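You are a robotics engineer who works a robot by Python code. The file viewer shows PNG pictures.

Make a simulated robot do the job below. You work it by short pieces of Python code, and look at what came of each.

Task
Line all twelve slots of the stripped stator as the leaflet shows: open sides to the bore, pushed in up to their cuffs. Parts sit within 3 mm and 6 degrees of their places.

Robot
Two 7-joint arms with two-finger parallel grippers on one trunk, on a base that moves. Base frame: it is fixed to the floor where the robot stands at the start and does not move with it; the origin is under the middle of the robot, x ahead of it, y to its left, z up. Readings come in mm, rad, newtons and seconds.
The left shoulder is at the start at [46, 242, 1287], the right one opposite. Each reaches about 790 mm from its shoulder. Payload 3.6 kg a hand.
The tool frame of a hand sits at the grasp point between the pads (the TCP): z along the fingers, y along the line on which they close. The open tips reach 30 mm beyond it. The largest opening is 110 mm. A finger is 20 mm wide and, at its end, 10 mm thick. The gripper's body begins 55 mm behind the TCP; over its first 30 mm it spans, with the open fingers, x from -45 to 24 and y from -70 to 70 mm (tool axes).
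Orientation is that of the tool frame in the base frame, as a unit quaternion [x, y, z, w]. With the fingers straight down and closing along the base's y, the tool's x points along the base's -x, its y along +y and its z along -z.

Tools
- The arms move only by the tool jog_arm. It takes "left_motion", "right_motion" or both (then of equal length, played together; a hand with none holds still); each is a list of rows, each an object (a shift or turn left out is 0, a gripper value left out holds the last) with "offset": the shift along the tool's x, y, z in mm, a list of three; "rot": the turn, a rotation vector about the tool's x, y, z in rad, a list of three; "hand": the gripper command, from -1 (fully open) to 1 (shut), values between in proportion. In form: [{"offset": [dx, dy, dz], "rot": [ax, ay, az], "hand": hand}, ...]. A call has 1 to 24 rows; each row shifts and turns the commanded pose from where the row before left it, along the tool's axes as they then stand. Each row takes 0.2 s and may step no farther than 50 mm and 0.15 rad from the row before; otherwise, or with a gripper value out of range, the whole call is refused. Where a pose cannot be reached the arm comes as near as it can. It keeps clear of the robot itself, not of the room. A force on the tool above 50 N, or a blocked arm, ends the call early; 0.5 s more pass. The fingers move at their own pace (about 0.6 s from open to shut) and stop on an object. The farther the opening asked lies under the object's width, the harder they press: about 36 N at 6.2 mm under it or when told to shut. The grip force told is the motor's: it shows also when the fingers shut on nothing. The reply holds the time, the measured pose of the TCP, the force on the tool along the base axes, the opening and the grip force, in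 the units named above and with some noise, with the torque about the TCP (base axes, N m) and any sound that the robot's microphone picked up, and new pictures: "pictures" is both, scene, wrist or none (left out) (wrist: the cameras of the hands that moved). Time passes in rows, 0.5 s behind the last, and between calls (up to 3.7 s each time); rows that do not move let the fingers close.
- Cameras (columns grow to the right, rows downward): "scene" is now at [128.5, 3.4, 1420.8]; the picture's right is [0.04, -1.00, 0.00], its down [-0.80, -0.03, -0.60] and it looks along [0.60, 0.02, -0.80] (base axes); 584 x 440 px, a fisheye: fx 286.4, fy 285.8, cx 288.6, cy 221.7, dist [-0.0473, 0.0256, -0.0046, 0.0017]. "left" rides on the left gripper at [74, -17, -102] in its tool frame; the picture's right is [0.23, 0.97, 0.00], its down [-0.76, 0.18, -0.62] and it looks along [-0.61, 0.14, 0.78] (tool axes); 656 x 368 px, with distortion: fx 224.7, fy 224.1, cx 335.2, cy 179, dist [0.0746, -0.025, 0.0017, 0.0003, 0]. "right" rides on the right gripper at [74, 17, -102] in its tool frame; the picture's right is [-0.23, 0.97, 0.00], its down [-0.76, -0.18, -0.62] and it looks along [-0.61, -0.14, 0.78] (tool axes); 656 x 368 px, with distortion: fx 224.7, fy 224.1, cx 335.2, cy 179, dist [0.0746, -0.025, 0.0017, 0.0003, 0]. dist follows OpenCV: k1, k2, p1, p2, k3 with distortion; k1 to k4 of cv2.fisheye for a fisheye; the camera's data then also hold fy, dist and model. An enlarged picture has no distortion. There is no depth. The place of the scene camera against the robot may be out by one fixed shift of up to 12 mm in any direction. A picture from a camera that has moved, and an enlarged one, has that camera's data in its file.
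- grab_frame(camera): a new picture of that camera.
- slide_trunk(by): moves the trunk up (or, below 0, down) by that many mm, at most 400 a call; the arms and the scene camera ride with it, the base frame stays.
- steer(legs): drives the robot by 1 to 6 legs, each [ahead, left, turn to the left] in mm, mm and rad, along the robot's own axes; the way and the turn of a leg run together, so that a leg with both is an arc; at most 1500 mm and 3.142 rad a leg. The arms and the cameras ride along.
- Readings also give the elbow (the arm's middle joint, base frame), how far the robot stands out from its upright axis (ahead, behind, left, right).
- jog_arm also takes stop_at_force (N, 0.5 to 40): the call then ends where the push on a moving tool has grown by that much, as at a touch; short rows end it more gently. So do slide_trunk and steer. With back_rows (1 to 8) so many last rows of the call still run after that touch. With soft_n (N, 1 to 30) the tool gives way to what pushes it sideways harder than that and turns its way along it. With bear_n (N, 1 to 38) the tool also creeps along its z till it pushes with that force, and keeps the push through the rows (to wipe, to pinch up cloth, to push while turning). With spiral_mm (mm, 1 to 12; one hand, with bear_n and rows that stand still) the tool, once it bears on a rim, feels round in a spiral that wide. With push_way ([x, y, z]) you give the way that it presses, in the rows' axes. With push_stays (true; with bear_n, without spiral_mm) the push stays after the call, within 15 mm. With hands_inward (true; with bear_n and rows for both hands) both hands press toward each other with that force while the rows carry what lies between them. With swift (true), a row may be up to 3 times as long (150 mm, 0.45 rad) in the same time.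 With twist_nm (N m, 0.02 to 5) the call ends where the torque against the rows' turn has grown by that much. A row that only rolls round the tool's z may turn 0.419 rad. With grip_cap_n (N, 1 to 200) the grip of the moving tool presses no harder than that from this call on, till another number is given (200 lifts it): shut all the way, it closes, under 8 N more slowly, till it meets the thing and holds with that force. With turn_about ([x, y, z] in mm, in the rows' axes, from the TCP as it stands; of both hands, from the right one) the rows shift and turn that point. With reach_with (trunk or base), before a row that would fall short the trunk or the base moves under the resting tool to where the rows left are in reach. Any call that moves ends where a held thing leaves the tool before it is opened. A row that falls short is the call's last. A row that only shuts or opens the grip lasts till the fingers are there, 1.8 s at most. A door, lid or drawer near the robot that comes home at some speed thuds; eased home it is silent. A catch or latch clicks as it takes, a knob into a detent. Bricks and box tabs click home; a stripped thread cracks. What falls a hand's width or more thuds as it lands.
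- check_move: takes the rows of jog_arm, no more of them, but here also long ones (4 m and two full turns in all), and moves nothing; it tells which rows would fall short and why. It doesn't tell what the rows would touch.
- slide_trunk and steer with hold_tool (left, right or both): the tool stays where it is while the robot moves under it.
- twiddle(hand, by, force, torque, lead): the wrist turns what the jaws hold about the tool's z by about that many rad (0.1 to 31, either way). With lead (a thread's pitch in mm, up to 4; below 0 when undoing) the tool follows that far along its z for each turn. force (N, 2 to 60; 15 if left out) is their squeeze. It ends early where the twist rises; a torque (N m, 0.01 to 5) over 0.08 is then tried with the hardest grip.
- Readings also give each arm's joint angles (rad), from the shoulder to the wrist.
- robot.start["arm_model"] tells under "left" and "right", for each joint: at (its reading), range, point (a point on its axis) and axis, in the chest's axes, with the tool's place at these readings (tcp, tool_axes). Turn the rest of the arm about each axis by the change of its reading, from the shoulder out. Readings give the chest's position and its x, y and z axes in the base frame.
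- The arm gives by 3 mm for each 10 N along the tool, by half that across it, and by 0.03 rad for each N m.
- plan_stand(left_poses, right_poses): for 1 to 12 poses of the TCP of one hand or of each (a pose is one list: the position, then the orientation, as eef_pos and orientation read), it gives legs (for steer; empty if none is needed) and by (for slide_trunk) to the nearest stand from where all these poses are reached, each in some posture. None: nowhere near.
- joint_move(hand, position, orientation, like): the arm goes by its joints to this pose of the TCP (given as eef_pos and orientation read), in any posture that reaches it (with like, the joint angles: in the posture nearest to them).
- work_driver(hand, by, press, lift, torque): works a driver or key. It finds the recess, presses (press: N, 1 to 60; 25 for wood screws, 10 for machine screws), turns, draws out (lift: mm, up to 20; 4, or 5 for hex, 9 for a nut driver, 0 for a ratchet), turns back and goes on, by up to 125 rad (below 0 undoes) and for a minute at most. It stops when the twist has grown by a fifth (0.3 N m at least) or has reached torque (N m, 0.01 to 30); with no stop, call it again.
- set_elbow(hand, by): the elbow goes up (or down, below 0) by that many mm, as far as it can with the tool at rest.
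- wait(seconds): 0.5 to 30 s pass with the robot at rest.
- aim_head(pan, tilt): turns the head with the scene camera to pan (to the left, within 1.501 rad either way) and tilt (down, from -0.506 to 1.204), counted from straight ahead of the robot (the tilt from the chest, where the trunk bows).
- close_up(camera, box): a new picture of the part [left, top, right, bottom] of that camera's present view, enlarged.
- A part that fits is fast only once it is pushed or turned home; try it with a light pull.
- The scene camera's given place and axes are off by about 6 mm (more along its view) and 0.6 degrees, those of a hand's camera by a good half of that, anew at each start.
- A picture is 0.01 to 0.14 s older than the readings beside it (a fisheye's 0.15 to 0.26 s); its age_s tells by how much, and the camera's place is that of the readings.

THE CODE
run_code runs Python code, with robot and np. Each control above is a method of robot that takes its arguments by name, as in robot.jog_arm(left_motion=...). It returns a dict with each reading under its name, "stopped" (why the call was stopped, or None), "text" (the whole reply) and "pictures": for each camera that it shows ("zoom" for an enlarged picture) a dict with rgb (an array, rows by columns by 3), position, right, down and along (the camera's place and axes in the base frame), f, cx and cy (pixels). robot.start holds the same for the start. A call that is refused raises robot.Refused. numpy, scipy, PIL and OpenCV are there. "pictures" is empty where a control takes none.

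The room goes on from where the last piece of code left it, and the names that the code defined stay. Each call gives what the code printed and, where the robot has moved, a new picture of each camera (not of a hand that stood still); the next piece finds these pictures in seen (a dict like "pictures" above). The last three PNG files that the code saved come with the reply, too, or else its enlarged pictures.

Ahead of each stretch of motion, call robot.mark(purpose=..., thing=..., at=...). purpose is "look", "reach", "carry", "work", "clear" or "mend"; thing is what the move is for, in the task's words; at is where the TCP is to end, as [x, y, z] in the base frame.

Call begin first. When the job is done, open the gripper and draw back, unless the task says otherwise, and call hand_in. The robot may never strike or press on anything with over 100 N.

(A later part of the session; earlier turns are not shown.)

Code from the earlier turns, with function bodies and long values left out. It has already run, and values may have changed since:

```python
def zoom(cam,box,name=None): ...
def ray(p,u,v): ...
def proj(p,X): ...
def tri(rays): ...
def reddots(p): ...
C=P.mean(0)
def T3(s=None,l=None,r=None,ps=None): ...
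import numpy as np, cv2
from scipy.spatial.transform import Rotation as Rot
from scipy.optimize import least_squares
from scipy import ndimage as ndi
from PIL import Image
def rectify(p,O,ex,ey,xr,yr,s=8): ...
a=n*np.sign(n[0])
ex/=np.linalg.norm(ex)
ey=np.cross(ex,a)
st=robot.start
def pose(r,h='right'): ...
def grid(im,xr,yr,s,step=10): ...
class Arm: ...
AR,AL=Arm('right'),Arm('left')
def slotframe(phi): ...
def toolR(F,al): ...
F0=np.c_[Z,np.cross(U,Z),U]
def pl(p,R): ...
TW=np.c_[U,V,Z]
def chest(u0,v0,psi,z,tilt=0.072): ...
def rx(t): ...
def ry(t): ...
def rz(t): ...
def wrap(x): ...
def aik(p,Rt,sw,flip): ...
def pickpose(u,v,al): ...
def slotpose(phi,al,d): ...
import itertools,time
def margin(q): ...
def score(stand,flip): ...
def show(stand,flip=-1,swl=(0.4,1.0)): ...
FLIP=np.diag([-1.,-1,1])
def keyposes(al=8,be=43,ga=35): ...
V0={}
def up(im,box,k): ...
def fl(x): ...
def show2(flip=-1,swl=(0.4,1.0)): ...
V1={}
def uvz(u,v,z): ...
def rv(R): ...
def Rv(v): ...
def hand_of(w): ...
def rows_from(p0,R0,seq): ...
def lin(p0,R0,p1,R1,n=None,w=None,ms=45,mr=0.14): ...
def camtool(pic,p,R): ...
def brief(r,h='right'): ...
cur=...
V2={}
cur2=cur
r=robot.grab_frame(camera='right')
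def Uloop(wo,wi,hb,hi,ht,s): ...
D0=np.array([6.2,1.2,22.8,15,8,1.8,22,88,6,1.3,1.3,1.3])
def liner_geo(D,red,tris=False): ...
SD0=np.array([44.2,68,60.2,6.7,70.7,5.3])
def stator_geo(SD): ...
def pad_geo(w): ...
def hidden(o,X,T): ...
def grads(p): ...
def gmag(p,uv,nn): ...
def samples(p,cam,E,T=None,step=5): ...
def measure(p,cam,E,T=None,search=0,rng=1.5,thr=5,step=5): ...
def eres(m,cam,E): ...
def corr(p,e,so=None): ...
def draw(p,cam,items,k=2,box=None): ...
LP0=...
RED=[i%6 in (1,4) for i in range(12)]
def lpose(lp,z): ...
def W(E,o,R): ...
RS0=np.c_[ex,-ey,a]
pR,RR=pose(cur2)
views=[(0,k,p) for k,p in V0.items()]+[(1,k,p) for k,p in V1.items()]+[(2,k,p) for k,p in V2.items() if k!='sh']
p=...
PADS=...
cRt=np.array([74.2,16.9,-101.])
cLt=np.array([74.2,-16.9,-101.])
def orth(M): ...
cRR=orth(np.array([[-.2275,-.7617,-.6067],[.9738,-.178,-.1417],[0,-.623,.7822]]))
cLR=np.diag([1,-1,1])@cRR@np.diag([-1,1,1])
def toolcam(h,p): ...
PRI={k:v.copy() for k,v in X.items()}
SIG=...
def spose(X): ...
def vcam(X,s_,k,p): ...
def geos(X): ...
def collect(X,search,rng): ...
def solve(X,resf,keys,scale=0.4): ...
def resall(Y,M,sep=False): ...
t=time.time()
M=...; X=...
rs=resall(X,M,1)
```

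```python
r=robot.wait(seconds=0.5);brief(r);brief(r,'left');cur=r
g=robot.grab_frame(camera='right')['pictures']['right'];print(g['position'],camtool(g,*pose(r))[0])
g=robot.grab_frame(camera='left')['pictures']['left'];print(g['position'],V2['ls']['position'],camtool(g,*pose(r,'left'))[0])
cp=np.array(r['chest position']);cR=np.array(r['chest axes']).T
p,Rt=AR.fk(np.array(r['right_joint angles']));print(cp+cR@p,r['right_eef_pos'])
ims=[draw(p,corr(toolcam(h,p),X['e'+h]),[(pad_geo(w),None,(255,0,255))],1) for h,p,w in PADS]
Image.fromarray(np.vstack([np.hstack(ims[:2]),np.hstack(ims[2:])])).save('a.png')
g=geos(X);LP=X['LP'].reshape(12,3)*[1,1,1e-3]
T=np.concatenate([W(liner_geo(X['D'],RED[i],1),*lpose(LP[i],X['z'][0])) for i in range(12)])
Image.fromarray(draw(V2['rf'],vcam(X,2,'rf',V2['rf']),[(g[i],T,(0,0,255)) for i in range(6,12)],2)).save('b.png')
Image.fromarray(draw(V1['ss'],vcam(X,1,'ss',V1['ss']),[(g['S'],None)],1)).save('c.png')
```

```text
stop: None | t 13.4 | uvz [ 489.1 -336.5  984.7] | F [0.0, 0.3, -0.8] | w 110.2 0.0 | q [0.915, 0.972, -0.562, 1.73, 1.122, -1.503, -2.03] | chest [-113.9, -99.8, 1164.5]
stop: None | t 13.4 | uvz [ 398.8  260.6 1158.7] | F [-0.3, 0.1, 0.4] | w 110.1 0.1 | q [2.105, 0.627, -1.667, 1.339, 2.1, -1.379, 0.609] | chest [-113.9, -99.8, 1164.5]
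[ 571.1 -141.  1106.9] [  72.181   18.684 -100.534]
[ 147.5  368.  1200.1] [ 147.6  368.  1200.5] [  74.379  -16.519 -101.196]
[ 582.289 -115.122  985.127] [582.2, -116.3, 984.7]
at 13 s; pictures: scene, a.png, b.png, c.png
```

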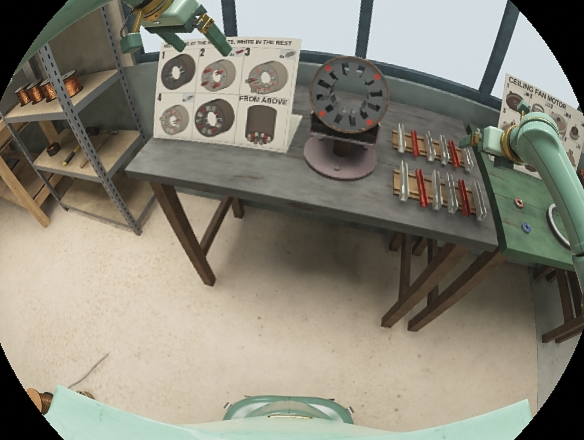

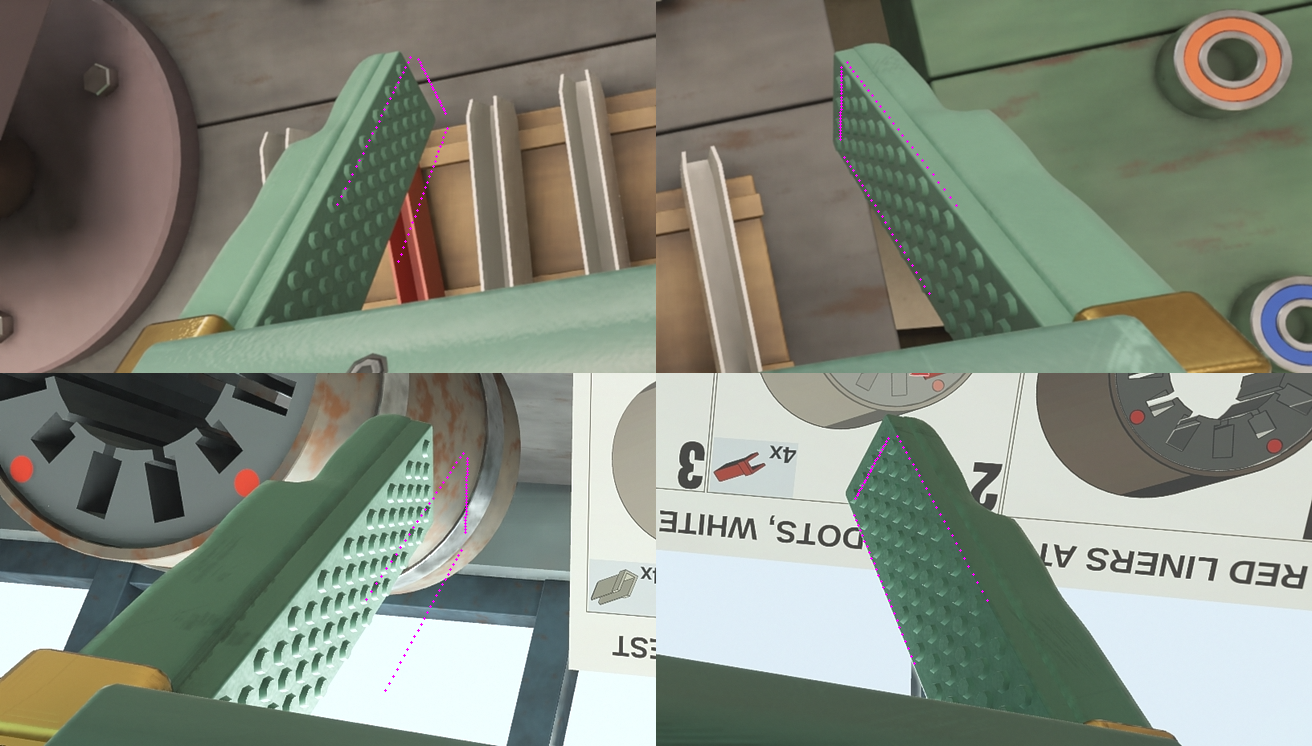

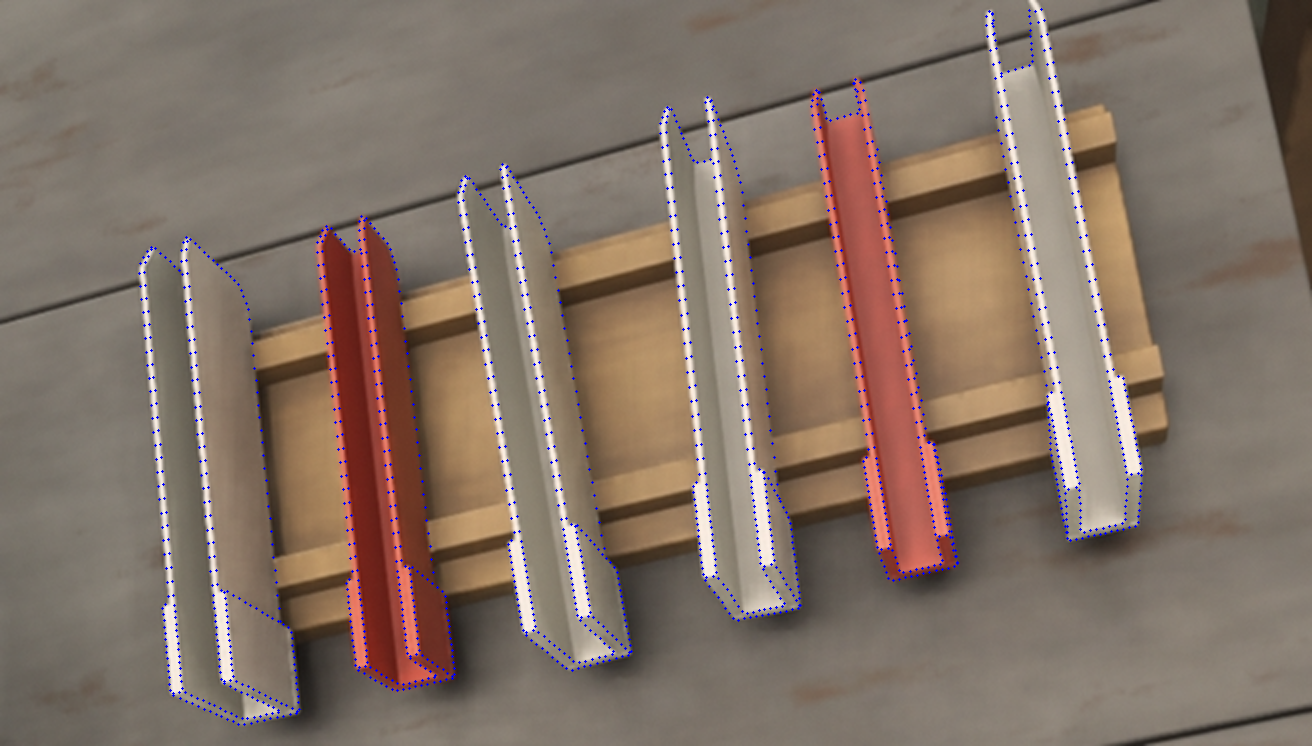

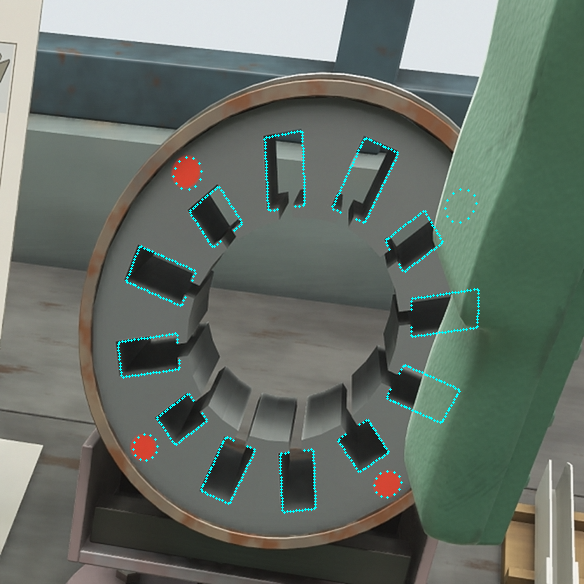

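```python
cor=[[(400,51),(434,116)],[(179,53),(177,143)],[(432,51),(432,142)],[(231,42),(190,120)]]
def pad_geo(w,hw=10,zt=30):
    E=[]
    for y in (-w/2,w/2):E+=[([hw,y,-35],[hw,y,28]),([-hw,y,-15],[-hw,y,28]),([-8,y,zt],[8,y,zt])]
    return np.array(E,float)
EH={}
for h,js in (('r',(0,1)),('l',(2,3))):
    def f(e):
        return np.concatenate([(proj(corr(toolcam(h,PADS[j][1]),e),[[9.7,sg*55,30],[-9.7,sg*55,30]])-cor[j]).ravel() for j,sg in zip(js,(-1,1))]+[e/np.r_[[3]*3,[5]*3]])
    e=np.r_[least_squares(f,np.zeros(6)).x,9.7];print(h,e,f(e[:6])[:8])
    for rng in (4,2.5):
        ms=[measure(PADS[j][1],corr(toolcam(h,PADS[j][1]),e),pad_geo(PADS[j][2],e[6]),None,0,rng,2,4) for j in js]
        def f2(e):
            return np.concatenate([eres(m,corr(toolcam(h,PADS[j][1]),e),pad_geo(PADS[j][2],e[6])) for j,m in zip(js,ms)]+[0.3*e[:6]/np.r_[[3]*3,[5]*3]])
        e=least_squares(f2,e,loss='cauchy',f_scale=0.4).x;print(e,np.median(np.abs(f2(e))),len(f2(e)))
    EH[h]=e
ims=[draw(p,corr(toolcam(h,p),EH[h]),[(pad_geo(w,EH[h][6]),None,(255,0,255))],1) for h,p,w in PADS]
Image.fromarray(np.vstack([np.hstack(ims[:2]),np.hstack(ims[2:])])).save('a.png')
for h in 'rl':print(corr(toolcam(h,PADS[0][1]),EH[h])['position'])
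```

```text
r [-1.312 -0.999 -1.409 -3.398  1.881 -1.301  9.7  ] [-0.931 -2.111  1.623  2.139 -0.791 -1.355  0.316  1.562]
[-1.475  0.104 -1.758  3.486  2.723  1.105  9.652] 0.14746571266944833 141
[-1.535  0.144 -1.758  3.779  3.083  1.037  9.652] 0.15026643800334596 140
l [ 1.965  1.877  0.195 -5.554 -1.985 -9.214  9.7  ] [ 0.17  -4.058  0.756  5.085  0.511 -1.621 -1.549  1.046]
[ 1.601  2.697 -0.229  0.14  -0.064 -2.76   9.448] 0.15116523760527367 135
[ 1.666  2.679 -0.252  0.082 -0.489 -2.597  9.464] 0.12535483323257945 137
[  75.506   15.629 -102.465]
[  72.691  -14.837 -102.866]
at 13 s; pictures: a.png
```

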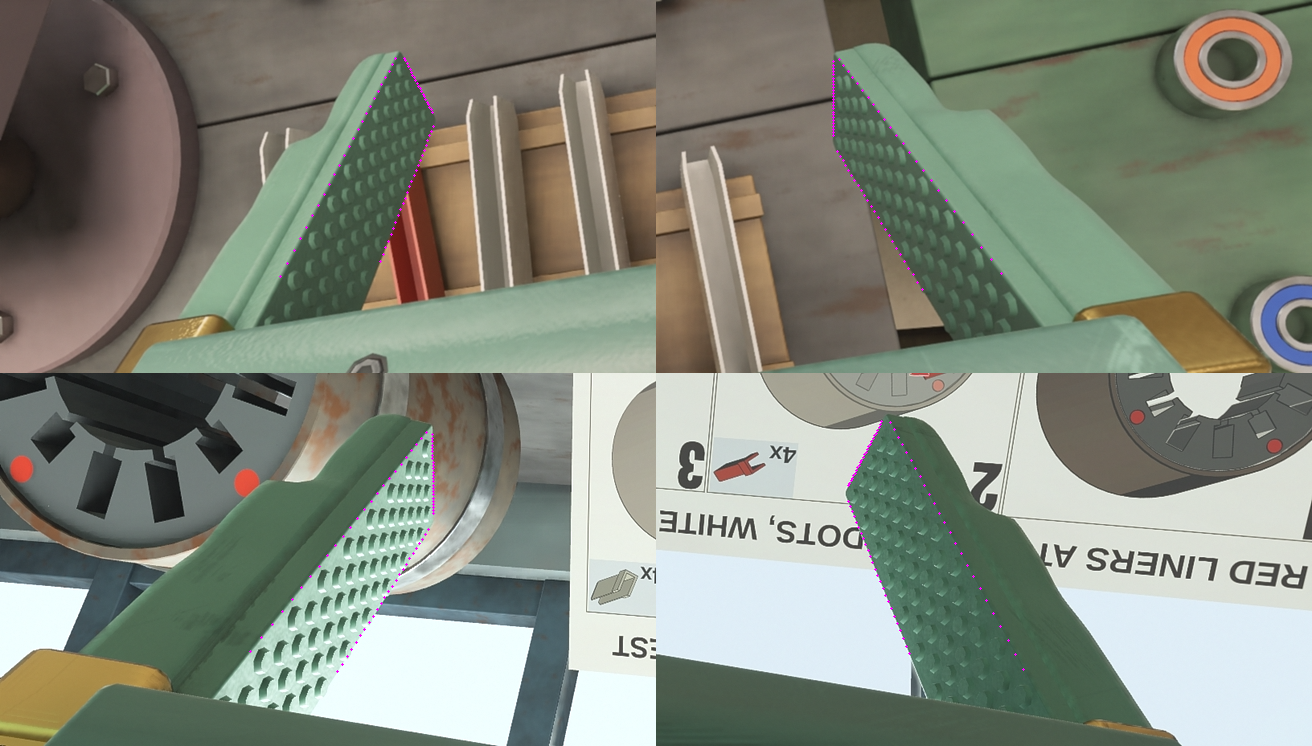

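```python
def handcam(h,p,pose_):
    c=corr(toolcam(h,p),EH[h]);o,R=pose_
    q=dict(p);q.update(position=o+R@c['position'],right=R@c['right'],down=R@c['down'],along=R@c['along']);return q
def PQ(p,q):return np.array(p),Rot.from_quat(q).as_matrix()
HP={(0,'r'):pose(st),(0,'l'):pose(st,'left'),(1,'r'):PQ([203.4,-14.2,1212.9],[-0.307,0.952,0,0]),(1,'l'):PQ([75.8,352.6,1157.1],[-0.307,0.951,-0.013,-0.037]),(2,'r'):pose(cur2),(2,'l'):pose(cur2,'left')}
oldc={(s_,k[0]):vcam(X,s_,k,p) for s_,k,p in views}
views0=views
views=[(s_,k,p if k[0]=='s' else handcam(k[0],p,HP[s_,k[0]])) for s_,k,p in views0]
def camM(c):return np.c_[c['right'],c['down'],c['along']]
def cdiff(p,c):
    M=camM(p);return np.r_[M.T@(c['position']-p['position']),1000*rv(orth(M.T@camM(c)))]
X1={k:X[k] for k in ('sp','SD','D','z','LP','so0','so1')}
for s_,k,p in views:
    key='c%d%s'%(s_,k[0]);X1[key]=cdiff(corr(p,np.zeros(6),X.get('so%d'%s_)),oldc[s_,k[0]]);PRI[key]=np.zeros(6)
    SIG[key]=np.r_[[10]*3,[10]*3] if k[0]=='s' else (np.r_[[3]*3,[6]*3] if s_==1 else np.r_[[0.8]*3,[3]*3])
def vcam(X,s_,k,p):return corr(p,X['c%d%s'%(s_,k[0])],X.get('so%d'%s_))
PADS0=PADS;PADS=[]
X=X1
for search,rng,sc in ((3,2,1),(0,1.5,0.5),(0,1.5,0.4)):
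    M=collect(X,search,rng);X,s=solve(X,lambda Y:resall(Y,M),list(X),sc);print(len(M),np.median(np.abs(resall(X,M))))
for k in X:print(k,X[k].round(2))
for s_,k,p in views0:
    if k[0]!='s':print(s_,k,'vs reported',cdiff(corr(p,np.zeros(6),X.get('so%d'%s_)),vcam(X,s_,k,[v[2] for v in views if v[:2]==(s_,k)][0])).round(1))
So,SR=spose(X);print(So@TW,TW.T@SR)
```

```text
95 0.1174802282901742
94 0.10697582907257411
94 0.10110572466645375
sp [ -0.8    0.84   1.3  -10.02   1.07   1.11]
SD [44.08 67.92 59.93  6.67 70.53  5.22]
D [ 6.36  1.33 23.01 14.96  8.07  1.51 22.05 86.82  7.11  0.9   2.77  1.03]
z [833.28]
LP [ 440.78 -165.82   -1.42  437.24 -214.94   77.04  437.68 -250.25  -44.76  440.61 -291.76   -1.52  441.77 -334.04   -1.01  440.48 -375.68   -1.42  620.73
 -166.01   -1.68  620.62 -207.98   -1.4   616.37 -252.45   36.79  619.   -296.61  -35.64  620.41 -333.91   -1.62  620.36 -375.85   -2.09]
so0 [-0.57  0.69 -1.84]
so1 [ 0.14  0.16 -0.5 ]
c0s [-1.34 -0.1   8.79 -2.69 -0.54  0.46]
c0l [-0.33  0.38 -0.48  2.27 -0.01  1.49]
c0r [ 0.32 -0.04 -0.31 -0.34  1.85 -0.09]
c1s [ 0.72 -1.8  12.84 -4.33  0.7   1.87]
c1l [-0.58  1.65  0.25 -0.42 -0.55  0.47]
c1r [ 0.54 -0.66 -0.25 -0.86 -0.26  1.7 ]
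c2s [ 1.02 -0.31 11.35 -2.24  0.59  2.26]
c2l [-0.27 -0.87 -0.48  6.72 -1.86  0.63]
c2r [-0.23 -0.57  0.17  1.49 -0.23  0.94]
0 ln vs reported [ 1.   3.2 -0.8  0.9  0.6 -1.6]
0 ls vs reported [ 1.   3.2 -0.8  0.9  0.6 -1.6]
0 rn vs reported [-1.   0.7 -2.2  3.7  3.2  1.3]
0 rf vs reported [-1.   0.7 -2.2  3.7  3.2  1.3]
0 rs vs reported [-1.   0.7 -2.2  3.7  3.2  1.3]
1 ls vs reported [ 1.5  2.5 -1.7  1.6 -0.8 -2.1]
1 rn vs reported [-2.1  1.5 -2.6  4.3  4.3  3.2]
2 ls vs reported [ 1.2  2.1 -0.5  7.6 -2.3 -2.7]
2 rf vs reported [-4.1 -1.4 -2.9  3.1  4.2  3.4]
2 rr vs reported [-4.1 -1.4 -2.9  3.1  4.2  3.4]
[ 505.954   -5.997 1018.444] [[-0.001 -0.342  0.94 ]
 [-1.     0.001 -0.001]
 [-0.001 -0.94  -0.342]]
at 13 s; pictures: none, as the robot has not moved
```

```python
D=X['D'];SD=X['SD'];LP=X['LP'].reshape(12,3)*[1,1,1e-3];ZL=X['z'][0]
So,SR=spose(X);AX=SR[:,2];SE=W(stator_geo(SD),So,SR)
LE=[liner_geo(D,0),liner_geo(D,1)];LT=[liner_geo(D,0,1),liner_geo(D,1,1)]
LTIP=D[7]+D[8]
def slot(phi):
    rad=SR@np.array([np.cos(np.radians(phi)),-np.sin(np.radians(phi)),0]);red=phi%90==45
    ro=(SD[0]+(SD[2] if red else SD[1]))/2+(D[3] if red else D[2])/2
    return So+ro*rad,np.c_[-rad,np.cross(AX,-rad),AX]
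def grip(al,down,s,h):
    "TCP pose in the liner frame"
    G=Rv([0,-np.radians(al),0])@(FLIP if down else np.eye(3));return np.array([h,0,s])-30*G[:,2],G
def mul(A,B):return A[0]+A[1]@B[0],A[1]@B[1]
def inv(A):return -A[1].T@A[0],A[1].T
def sample(fn,ms=44,mr=0.135,ease=(1,1),nmax=24):
    ts=np.linspace(0,1,300);ps=[fn(t) for t in ts]
    c=np.r_[0,np.cumsum([max(np.linalg.norm(b[0]-a_[0])/ms,np.linalg.norm(rv(a_[1].T@b[1]))/mr) for a_,b in zip(ps,ps[1:])])]
    hd_=[0.45] if ease[0] else [];tl=[0.55,0.22] if ease[1] else []
    k=max(0,int(np.ceil(c[-1]-sum(hd_)-sum(tl))));wts=np.array(hd_+[1]*k+tl)
    return [fn(t) for t in np.interp(np.cumsum(wts)/wts.sum()*c[-1],c,ts)]
def bez(P,t):
    P=np.array(P,float)
    while len(P)>1:P=P[:-1]*(1-t)+P[1:]*t
    return P[0]
def ss(t,a_=0,b=1):x=np.clip((t-a_)/(b-a_),0,1);return x*x*(3-2*x)
def go(seq,check=True,**kw):
    global cur
    rows=rows_from(*pose(cur),seq)
    if check:
        ck=robot.check_move(right_motion=rows)['text']
        if 'every row' not in ck:raise RuntimeError(ck)
    cur=robot.jog_arm(right_motion=rows,**kw);brief(cur)
    p,R=pose(cur);print('   rows',len(rows),'err uvz',((p-seq[-1][0])@TW).round(2),'mrad',(1000*rv(R@seq[-1][1].T)@TW).round(1))
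    return cur
G=grip(39,False,-10,5);tg=mul(lpose(LP[10],ZL),G)
p0,R0=pose(cur);d=rv(R0.T@tg[1])
seq=sample(lambda t:(bez([p0,tg[0]+uvz(-25,0,50),tg[0]],t),R0@Rv(d*ss(t,0,0.7)),28),ms=36)
robot.mark(purpose='reach',thing='red liner',at=fl(tg[0]))
go(seq)
ph=zoom('right',[250,0,420,190]);c=handcam('r',ph,pose(cur))
o=lpose(LP[10],ZL)
Image.fromarray(draw(ph,c,[(W(LE[1],*o),W(LT[1],*o),(0,255,255)),(W(pad_geo(cur['right_width'],9.65),*pose(cur)),None,(255,0,255))],2)).save('a.png')
```

```text
stop: None | t 15.1 | uvz [ 587.8 -331.6  858. ] | F [0.6, -0.4, 0.7] | w 28.4 0.2 | q [0.977, 0.665, -0.684, 1.058, 0.73, -0.864, -2.382] | chest [-113.7, -99.6, 1164.4]
   ["right joints allow a turn about the tool's z of: [6.283, -1.745]"]
   rows 7 err uvz [0.68 2.27 0.84] mrad [ 2.4  1.6 -1.3]
at 15 s; pictures: scene, right, a.png
```

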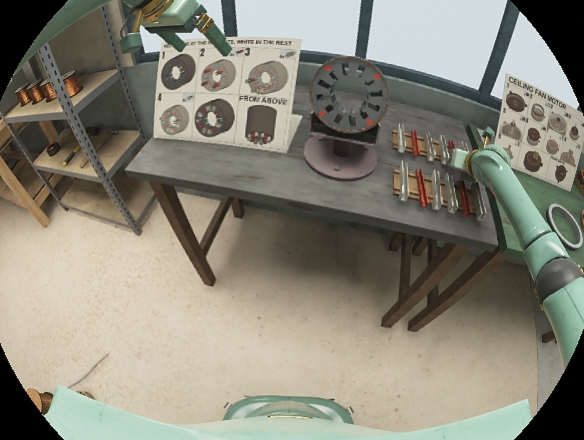

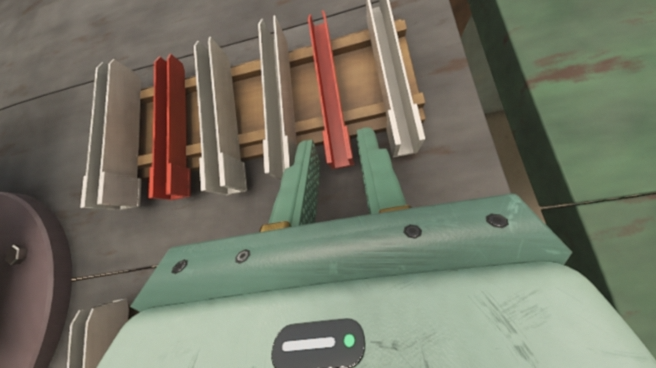

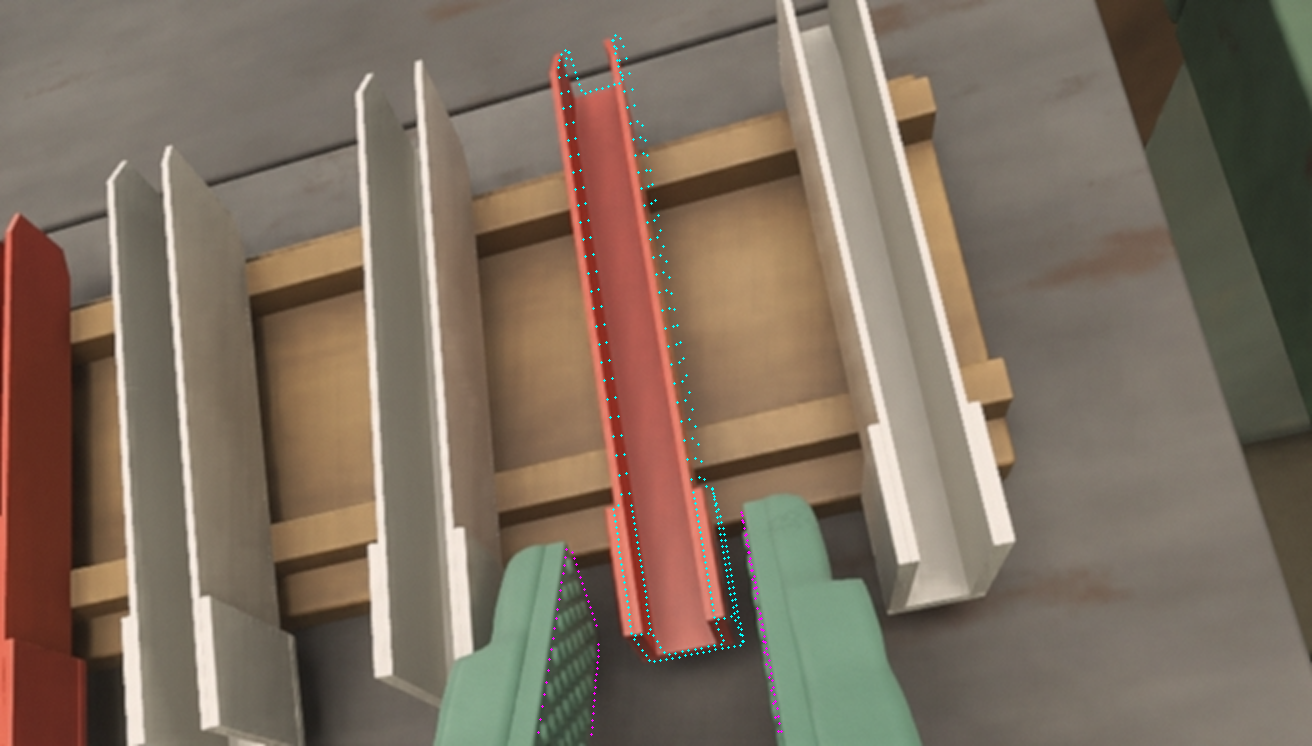

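```python
onrack=set(range(12))
def rcost(r_,sc):r_=r_/sc;return np.sign(r_)*np.sqrt(np.log1p(r_**2))*0.3
def fitcam(p,cam,items,search=12,sig=(3,8),minfrac=0.5):
    e=np.zeros(6);S=np.r_[[sig[0]]*3,[sig[1]]*3]
    for se,rng,sc in ((search,1.5,3),(3,2,1),(0,1.5,0.5),(0,1.5,0.4)):
        ms=[(measure(p,corr(cam,e),E,T,se,rng),E) for E,T in items];ms=[(m,E) for m,E in ms if m and m['frac']>minfrac and len(m['idx'])>15]
        f=lambda e:np.concatenate([eres(m,corr(cam,e),E) for m,E in ms])
        e=least_squares(lambda e:np.r_[rcost(f(e),sc),e/S],e).x
    return corr(cam,e),(len(f(e)),round(float(np.median(np.abs(f(e)))),2))
def tcp_of(cam):
    c=corr(toolcam('r',cam),EH['r']);return mul((cam['position'],camM(cam)),inv((c['position'],camM(c))))
def rackitems(ids=None):
    ids=sorted(onrack if ids is None else ids);T={i:W(LT[RED[i]],*lpose(LP[i],ZL)) for i in onrack}
    return [(W(LE[RED[i]],*lpose(LP[i],ZL)),np.concatenate([T[j] for j in (i-1,i,i+1) if j in T])) for i in ids]
def pdiff(A,B):return ((A[0]-B[0])@TW).round(2),(1000*rv(A[1]@B[1].T)@TW).round(1)
def fkpose(r):
    p,R=AR.fk(np.array(r['right_joint angles']));c=orth(np.array(r['chest axes']).T);return np.array(r['chest position'])+c@p,c@R
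def campose(p):return mul((p['position'],orth(camM(p))),inv((cRt,cRR)))
c2,info=fitcam(ph,c,rackitems(range(6,12)));print(info)
Tt=tcp_of(c2)
print('vision-reading',pdiff(Tt,pose(cur)),'\nvision-target',pdiff(Tt,tg),'\nvision-fk',pdiff(Tt,fkpose(cur)),'\nvision-cam',pdiff(Tt,campose(ph)))
```

```text
(933, 0.1)
vision-reading (array([-0.44, -1.45,  0.88]), array([ 0.2,  1.6, -1.4])) 
vision-target (array([0.23, 0.81, 1.72]), array([ 2.6,  3.2, -2.7])) 
vision-fk (array([-0.49, -0.78,  0.52]), array([ 0.4,  0.4, -2.4])) 
vision-cam (array([ 1.11, -0.42,  1.45]), array([-2.1, -0.7, -1.4]))
at 15 s; pictures: none, as the robot has not moved
```

```python
robot.mark(purpose='reach',thing='red liner',at=fl(pose(cur)[0]))
cur=robot.jog_arm(right_motion=[{'hand':1}],grip_cap_n=22);brief(cur)
def padT(w,TCP):
    # finger boxes as occluders
    T=[]
    for sg in (-1,1):
        for (z0,z1,th) in ((5,30,10),(-60,5,15)):
            c=np.array([[x,sg*y,z] for x in (-10,10) for y in (w/2-0.3,w/2+th) for z in (z0,z1)])
            for q in ((0,1,3,2),(4,5,7,6),(0,1,5,4),(2,3,7,6),(0,2,6,4),(1,3,7,5)):T+=[c[[q[0],q[1],q[2]]],c[[q[0],q[2],q[3]]]]
    return W(np.array(T),*TCP)
def fitliner(vs,P0,red,occ=None,search=8,sig=(2,2,2,15,15,15),piv=-10):
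    "vs: list of (picture,camera); P0 first guess of the liner pose"
    e=np.zeros(6);S=np.array(sig,float);pv=np.array([0,0,piv])
    def Pz(e):R=Rv(e[3:]/1000);return mul(P0,(e[:3]+pv-R@pv,R))
    for se,rng,sc in ((search,1.5,3),(3,2,1),(0,1.5,0.5),(0,1.5,0.4)):
        P=Pz(e);T=W(LT[red],*P)
        if occ is not None:T=np.concatenate([T,occ])
        ms=[(measure(p,c,W(LE[red],*P),T,se,rng),c) for p,c in vs];ms=[(m,c) for m,c in ms if m and len(m['idx'])>8]
        f=lambda e:[eres(m,c,W(LE[red],*Pz(e))) for m,c in ms]
        s=least_squares(lambda e:np.r_[rcost(np.concatenate(f(e)),sc),e/S],e);e=s.x
    return Pz(e),dict(e=e.round(2),n=[(len(x),round(float(np.median(np.abs(x))),2),round(float(m['frac']),2)) for x,(m,c) in zip(f(e),ms)])
I=(np.zeros(3),np.eye(3))
ph=zoom('right',[270,0,400,180]);ct=handcam('r',ph,I)
H0=mul(inv(Tt),lpose(LP[10],ZL));H0[0][1]=0
HL,info=fitliner([(ph,ct)],H0,1,padT(16,I));print(info,HL)
Image.fromarray(draw(ph,ct,[(W(LE[1],*HL),W(LT[1],*HL))],2,(200,0,450,373))).save('a.png')
```

```text
stop: None | t 16.3 | uvz [ 588.  -331.8  858.2] | F [0.3, -0.2, -0.1] | w 15.8 19.6 | q [0.979, 0.665, -0.684, 1.056, 0.733, -0.864, -2.384] | chest [-113.8, -99.7, 1164.4]
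   ["right joints allow a turn about the tool's z of: [6.283, -1.745]"]
{'e': array([1.4 , 0.15, 0.21, 1.91, 6.17, 5.57]), 'n': [(174, 0.09, 0.85)]} (array([ 2.33 ,  0.128, 41.048]), array([[ 0.771,  0.001,  0.637],
       [ 0.003,  1.   , -0.005],
       [-0.637,  0.005,  0.771]]))
at 16 s; pictures: scene, right, a.png
```

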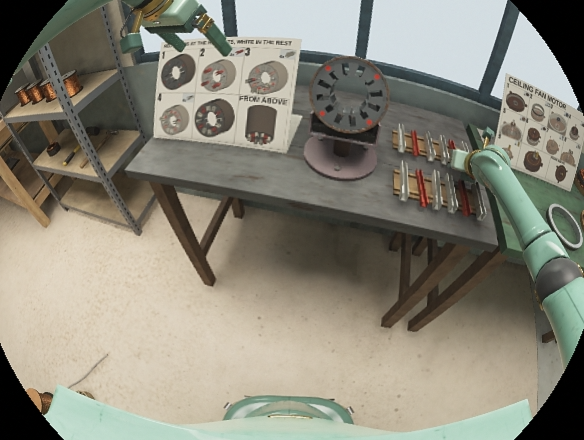

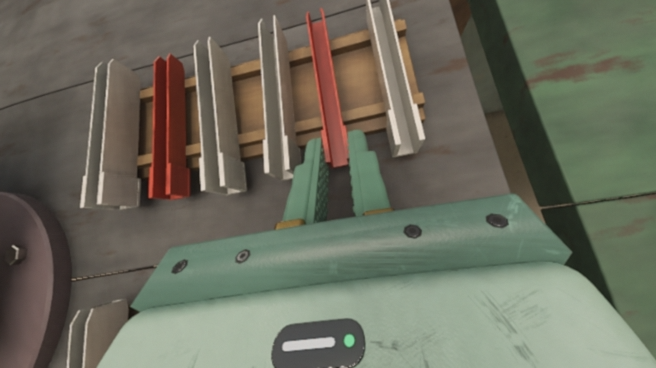

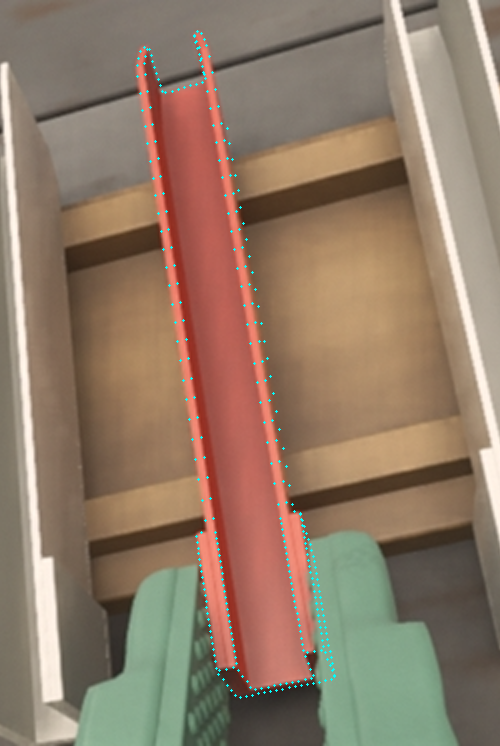

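```python
def boxpts(x,y,z,st_=8):
    g=[np.linspace(a_,b,max(2,int(np.ceil((b-a_)/st_))+1)) for a_,b in (x,y,z)]
    Pp=np.array(np.meshgrid(*g)).reshape(3,-1).T
    return Pp[np.isin(Pp[:,0],x)|np.isin(Pp[:,1],y)|np.isin(Pp[:,2],z)]
def handpts(w):
    return {'fing':np.vstack([boxpts((-10,10),(-w/2-10,w/2+10),(5,30),5),boxpts((-10,10),(-w/2-15,w/2+15),(-55,5))]),
      'body':np.vstack([boxpts((-20,20),(-66,66),(-70,-55)),boxpts((-25,25),(-66,66),(-115,-70)),boxpts((-47,-25),(-25,25),(-115,-63)),boxpts((-48,48),(-48,48),(-240,-115),12)]),
      'cam':boxpts((50,102),(-15,50),(-135,-88))}
def sdbox(P,lo,hi):
    q=np.maximum(np.array(lo)-P,P-np.array(hi));return np.linalg.norm(np.maximum(q,0),axis=1)+np.minimum(q.max(1),0)
def obst(P):
    q=(P-So)@SR;rr_=np.hypot(q[:,0],q[:,1]);t=P@TW
    o={'stator':sdbox(np.c_[rr_,q[:,2]],(-99,-4),(87,200)).min(),'cradle':sdbox(q,(-98,50,-10),(98,125,150)).min(),
       'base':sdbox(t,(445,-105,800),(660,95,836)).min(),'table':sdbox(t,(358,-1500,785),(1000,600,822)).min(),'left':sdbox(t,(200,170,1100),(450,380,1300)).min()}
    if onrack:o['liners']=min(sdbox((P-lpose(LP[i],ZL)[0])@lpose(LP[i],ZL)[1],(-2,-8,-22),(15 if RED[i] else 23,8,94)).min() for i in onrack)
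    return o
def clear(seq,w,HL=None,skip=0):
    hp=handpts(w)
    if HL is not None:hp['liner']=W(boxpts((0,23),(-7,7),(-22,94)),*HL)
    best={};pr=pose(cur)
    for k,it in enumerate(seq):
        for P_ in lin(pr[0],pr[1],it[0],it[1],3):
            for nm,pts_ in hp.items():
                if nm=='liner' and k<skip:continue
                for ob,d in obst(W(pts_,P_[0],P_[1])).items():
                    if d<best.get((nm,ob),(40,))[0]:best[nm,ob]=(round(float(d)),k)
        pr=it
    return best
def lin_at(phi,depth,off=(0,0)):
    "liner pose with its shoulder 'depth' mm short of the face"
    o,F=slot(phi);return o-depth*AX+F@np.array([off[0],off[1],0]),F
def carry(phi,HL,gap=10,roll=None):
    L0=mul(pose(cur),HL);L1=lin_at(phi,LTIP+gap,(0.5,0));Hi=inv(HL)
    roll=np.radians((270-phi+180)%360-180) if roll is None else roll
    d=rv(L0[1].T@L1[1]@rz(-roll));assert np.linalg.norm(d)<0.6,d
    s0=L0[0]@TW;s1=L1[0]@TW
    if s0[0]>520:ctrl=[L0[0],L0[0]+uvz(0,0,120),uvz(420,s0[1]-10,s1[2]+10),uvz(330,-150,s1[2]+30),L1[0]-55*AX,L1[0]]
    else:ctrl=[L0[0],L0[0]+uvz(0,0,110),uvz(400,s0[1]*0.8,s1[2]+10),L1[0]-40*AX,L1[0]]
    return sample(lambda t:mul((bez(ctrl,t),L0[1]@Rv(d*ss(t,0.08,0.85))@rz(roll*ss(t,0.03,0.95))),Hi)+(None,),ms=46,mr=0.145)
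onrack.discard(10);phi=225
seq=carry(phi,HL);cl=clear(seq,16,HL,1);print(len(seq),cl)
print(robot.check_move(right_motion=rows_from(*pose(cur),seq+[mul(lin_at(phi,0),inv(HL))]))['text'])
```

```text
15 {('fing', 'table'): (16, 0), ('fing', 'liners'): (9, 0), ('body', 'liners'): (14, 0), ('liner', 'liners'): (20, 1), ('liner', 'cradle'): (3, 14), ('liner', 'stator'): (6, 14)}
every row is in reach
at 16 s; pictures: scene
```

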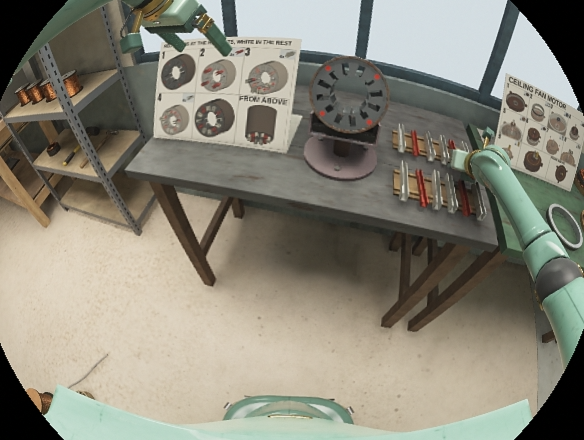

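```python
def prof(seq,HL):return [round(float(min(obst(W(boxpts((0,23),(-7,7),(-22,94)),*mul(s[:2],HL)))[k] for k in ('stator','cradle')))) for s in seq]
pf=prof(seq,HL);print(pf);assert min(pf[:-3])>25
CS=vcam(X,2,'ss',V2['ss']);CL=vcam(X,2,'ls',[v[2] for v in views if v[:2]==(2,'ls')][0])
def withK(c,p):q=dict(c);q.update(f=p['f'],cx=p['cx'],cy=p['cy']);return q
def rawpix(cam,kind,Pw):
    q=(Pw-cam['position'])@camM(cam);x=q[:,:2]/q[:,2:];r_=np.linalg.norm(x,axis=1,keepdims=True)
    if kind=='scene':
        th=np.arctan(r_);x=x/r_*th*(1-0.0473*th**2+0.0256*th**4);return x*286+[288.6,221.7]
    r_=np.minimum(r_,1.5);return x*(1+0.0746*r_**2-0.025*r_**4)*224.4+[335.2,179]
def zoomat(kind,cam,Pw,pad=4):
    uv=rawpix(cam,kind,Pw);sz=(584,440) if kind=='scene' else (656,368)
    lo=np.clip(uv.min(0)-pad,0,np.array(sz)-20);hi=np.clip(uv.max(0)+pad,lo+20,sz)
    return zoom(kind,[lo[0],lo[1],hi[0],hi[1]])
placed={}
FACE=W(np.array([[[-90,-90,.3],[90,-90,.3],[90,90,.3]],[[-90,-90,.3],[90,90,.3],[-90,90,.3]]],float),So,SR)
def boxT(x,y,z):
    c=np.array([[i,j,k] for i in x for j in y for k in z],float);T=[]
    for q in ((0,1,3,2),(4,5,7,6),(0,1,5,4),(2,3,7,6),(0,2,6,4),(1,3,7,5)):T+=[c[[q[0],q[1],q[2]]],c[[q[0],q[2],q[3]]]]
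    return np.array(T)
BODY=np.concatenate([boxT((-15,15),(-62,62),(-70,-55)),boxT((-24,24),(-62,62),(-112,-72)),boxT((-42,42),(-42,42),(-240,-115)),boxT((-45,-24),(-20,20),(-110,-65))])
def observe(Lg,red,useL='slr',show=True,search=8):
    TCP=pose(cur);occ=np.concatenate([padT(cur['right_width'],TCP),W(BODY,*TCP)]+[W(LT[k%90==45],*v) for k,v in placed.items()])
    Lp=W(LE[red],*Lg).reshape(-1,3);Lp=Lp[(Lp-So)@AX<1];pts_=np.vstack([SE.reshape(-1,3),Lp]);vs={};Tt=None
    for kind,c in (('scene',CS),('left',CL),('right',handcam('r',V2['rf'],TCP))):
        try:
            p=zoomat(kind,c,pts_);c0=withK(c,p)
            c,info=fitcam(p,c0,[(SE,np.concatenate([occ,W(LT[red],*Lg)]))],12 if kind=='right' else 6,(2,4) if kind=='right' else (0.7,1.5),0.2)
            if kind=='right':Tt=tcp_of(c);print(kind,info,'vision-reading',*pdiff(Tt,TCP))
            else:print(kind,info,cdiff(c0,c).round(1))
            vs[kind[0]]=(p,c)
        except Exception as e:print(kind,'failed',repr(e)[:60]);vs[kind[0]]=(p,c0);useL=useL.replace(kind[0],'')
    return vs,Tt,np.concatenate([occ,FACE])
def report(L,phi,red):
    o,F=slot(phi);H=D[3] if red else D[2];c=np.array([H/2,0,0])
    tip=F.T@(L[0]+L[1]@(c+[0,0,LTIP])-o)-c;sh=F.T@(L[0]+L[1]@c-o)-c
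    return 'tip(h,y,s) %s shoulder %s rot mrad %s'%(tip.round(2),sh.round(2),(1000*rv(F.T@L[1])).round(1))
def sheet(vs,L,red,phi,occ,name='a.png',half=45,size=400,ctr=None):
    o,F=slot(phi);ims=[];ctr=o+F[:,0]*10-12*AX if ctr is None else ctr
    for k,(p,c) in vs.items():
        uv=proj(c,ctr);sc=size/(2*half*c['f']/((ctr-c['position'])@c['along']))
        Mx=np.array([[sc,0,size/2-sc*uv[0]],[0,sc,size/2-sc*uv[1]]]);im=cv2.warpAffine(p['rgb'],Mx,(size,size),flags=cv2.INTER_CUBIC)
        T=np.concatenate([occ,W(LT[red],*L)])
        for E,col in ((W(LE[red],*L),(0,90,255)),(SE,(255,255,0))):
            for q in samples(p,c,E,T,4)[2]:
                x,y=Mx@np.r_[q,1];cv2.circle(im,(int(round(x)),int(round(y))),1,col,-1)
        ims.append(im)
    Image.fromarray(np.hstack(ims)).save(name)
robot.mark(purpose='carry',thing='red liner to its slot',at=fl(seq[-1][0]))
go(seq)
vs,Tt,occ=observe(mul(pose(cur),HL),1)
L=mul(Tt or pose(cur),HL);print('from hand',report(L,phi,1))
for use in ('sl','lr','slr'):
    L2,info=fitliner([vs[k] for k in use],L,1,occ);print(use,report(L2,phi,1),info)
sheet(vs,L2,1,phi,occ)
```

```text
[221, 220, 214, 202, 184, 160, 131, 97, 60, 34, 34, 35, 25, 10, 3]
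stop: None | t 19.8 | uvz [ 369.5   16.5 1041.3] | F [0.6, -0.3, -0.5] | w 15.7 18.5 | q [1.19, 0.36, -0.853, 1.915, 1.223, -1.864, -0.77] | chest [-114.6, -100.3, 1163.7]
   ["right joints allow a turn about the tool's z of: [3.491, -2.443]"]
   rows 15 err uvz [ 0.58 -2.4  -1.24] mrad [-1.8 -3.7  3.4]
scene (19, 0.11) [-0.1  0.  -0.  -0.  -0.1 -0.2]
left (262, 0.19) [ 0.1  1.   0.4 -3.5  0.5  0.4]
right (77, 0.11) vision-reading [-0.46 -1.65  0.14] [ 0.1  1.1 -1.2]
from hand tip(h,y,s) [ 2.76  3.23 -9.5 ] shoulder [   2.68    3.51 -103.43] rot mrad [ 2.9  0.8 -2.3]
sl tip(h,y,s) [  1.93   1.19 -10.73] shoulder [   1.97    2.37 -104.66] rot mrad [12.5 -0.4  2.8] {'e': array([-0.7 , -1.09, -1.23,  9.56, -1.15,  5.15]), 'n': [(29, 0.27, 0.74), (81, 0.17, 0.98)]}
lr tip(h,y,s) [ 2.35  3.01 -9.15] shoulder [   2.33    3.2  -103.09] rot mrad [2.  0.2 8.9] {'e': array([-0.34, -0.4 ,  0.34, -0.98, -0.56, 11.18]), 'n': [(82, 0.21, 0.96), (183, 0.11, 0.88)]}
slr tip(h,y,s) [ 2.54  3.01 -9.06] shoulder [   1.75    3.08 -102.99] rot mrad [ 0.9  8.4 15. ] {'e': array([-1.  , -0.58,  0.5 , -2.08,  7.62, 17.25]), 'n': [(33, 0.24, 0.8), (80, 0.39, 0.95), (181, 0.11, 0.87)]}
at 20 s; pictures: scene, right, a.png
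```

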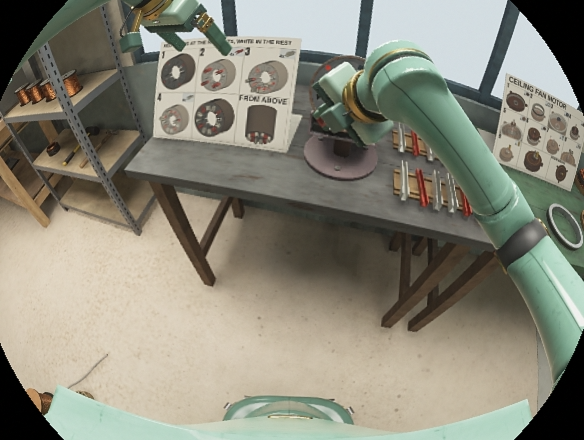

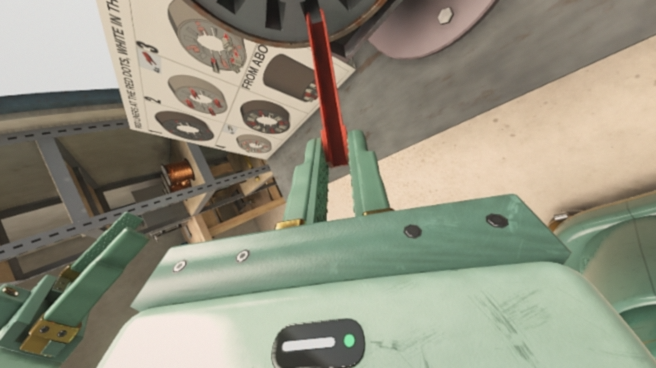

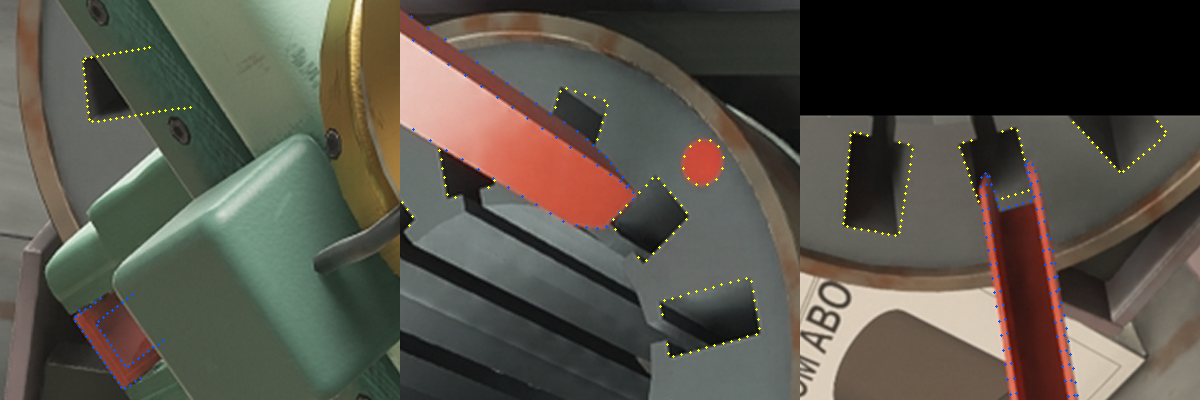

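```python
def look(Lg,red,use='lr',show=True,**kw):
    global vs,Tt,occ
    vs,Tt,occ=observe(Lg,red)
    L2,info=fitliner([vs[k] for k in use],Lg if Tt is None or HL is None else mul(Tt,HL),red,occ,**kw);print(use,report(L2,phi,red),info)
    if show:sheet(vs,L2,red,phi,occ)
    return L2
L,info=fitliner([vs[k] for k in 'lr'],mul(Tt,HL),1,occ)
def tcp_for(Lt,L):return mul(Lt,mul(inv(L),pose(cur)))
seq=[tcp_for(lin_at(phi,LTIP+5,(1.0,0.8)),L),tcp_for(lin_at(phi,LTIP+2,(0.5,0)),L)]
robot.mark(purpose='carry',thing='red liner to its slot',at=fl(seq[-1][0]))
go(seq)
L=look(lin_at(phi,LTIP+2),1)
```

```text
stop: None | t 20.6 | uvz [ 377.3   19.5 1040.6] | F [-0.8, -0.6, -1.2] | w 15.7 19.3 | q [1.203, 0.346, -0.857, 1.876, 1.216, -1.852, -0.792] | chest [-114.6, -100.3, 1163.7]
   ["right joints allow a turn about the tool's z of: [3.491, -2.269]"]
   rows 2 err uvz [ 0.69 -0.73  0.7 ] mrad [ 1.9 -0.7 -1.7]
scene (16, 0.07) [-0.2 -0.   0.   0.1 -0.4 -0.2]
left (260, 0.18) [ 0.1  1.   0.4 -3.4  0.4  0.3]
right (81, 0.1) vision-reading [-1.02 -1.58  0.38] [-0.6  0.3 -0.1]
lr tip(h,y,s) [ 1.75 -0.29 -2.07] shoulder [  1.45  -0.23 -96.01] rot mrad [ 0.6  3.2 -0.2] {'e': array([-0.58, -0.39,  0.46, -1.23,  1.46,  9.61]), 'n': [(92, 0.18, 0.99), (178, 0.09, 0.87)]}
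at 21 s; pictures: scene, right, a.png
```

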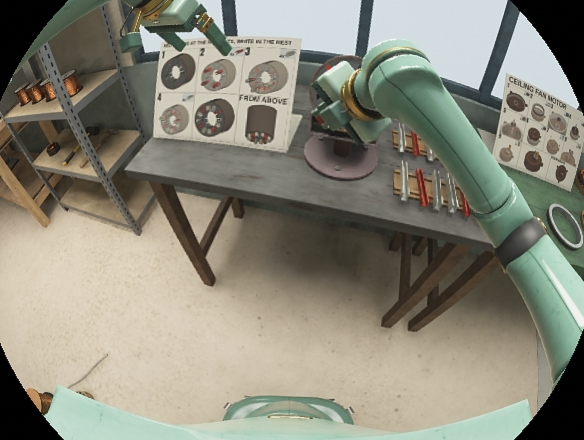

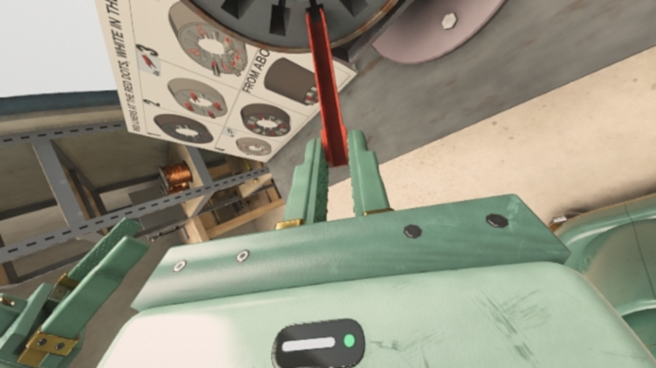

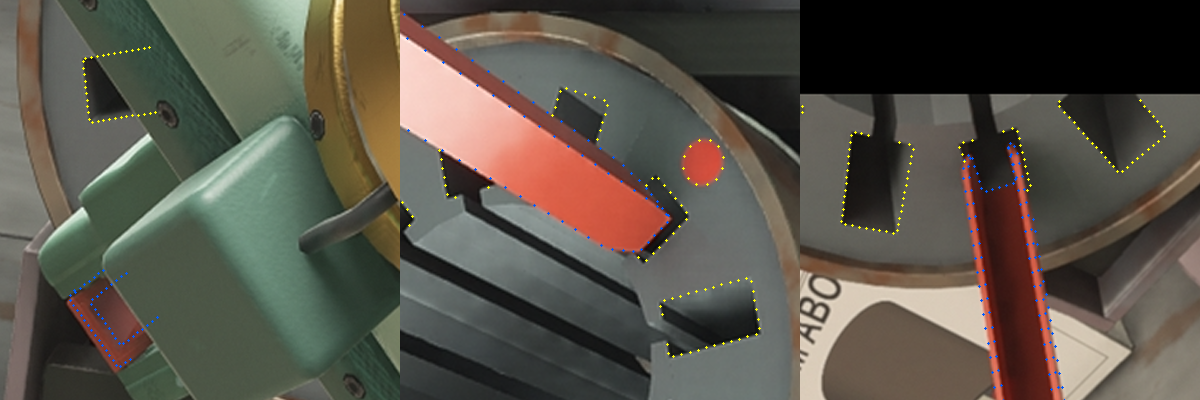

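```python
seq=[tcp_for(lin_at(phi,dd,(h_,-0.1)),L) for dd,h_ in ((LTIP-2,1.0),(LTIP-7,0.3),(75,0.1),(60,0),(45,0))]
robot.mark(purpose='work',thing='push the red liner into its slot',at=fl(seq[-1][0]))
go(seq,stop_at_force=8);print(cur['right_wrist_torque'])
L=look(mul(pose(cur),HL),1)
```

```text
stop: None | t 23.1 | uvz [ 422.4   21.2 1022.3] | F [0.7, -1.2, 1.5] | w 15.7 19.4 | q [1.201, 0.33, -0.845, 1.691, 1.14, -1.669, -0.984] | chest [-114.6, -100.4, 1163.7]
   ["right joints allow a turn about the tool's z of: [3.665, -2.094]"]
   rows 5 err uvz [-2.48  0.92  0.13] mrad [ 6.  -3.5 -1.8]
[-0.01, -0.06, -0.02]
scene (28, 0.11) [-0.1 -0.  -0.1  0.2 -0.1 -0.1]
left (236, 0.18) [ 0.1  1.   0.3 -3.1  0.4  0.1]
right (169, 0.1) vision-reading [-0.14 -2.44 -0.54] [-0.4  1.1 -0.8]
lr tip(h,y,s) [ 0.31  0.36 47.85] shoulder [ -0.94   0.53 -46.08] rot mrad [ 1.8 13.3  4.9] {'e': array([-0.74, -0.44,  0.67, -1.18, 12.68,  7.76]), 'n': [(88, 0.25, 0.95), (97, 0.1, 0.86)]}
at 23 s; pictures: scene, right, a.png
```

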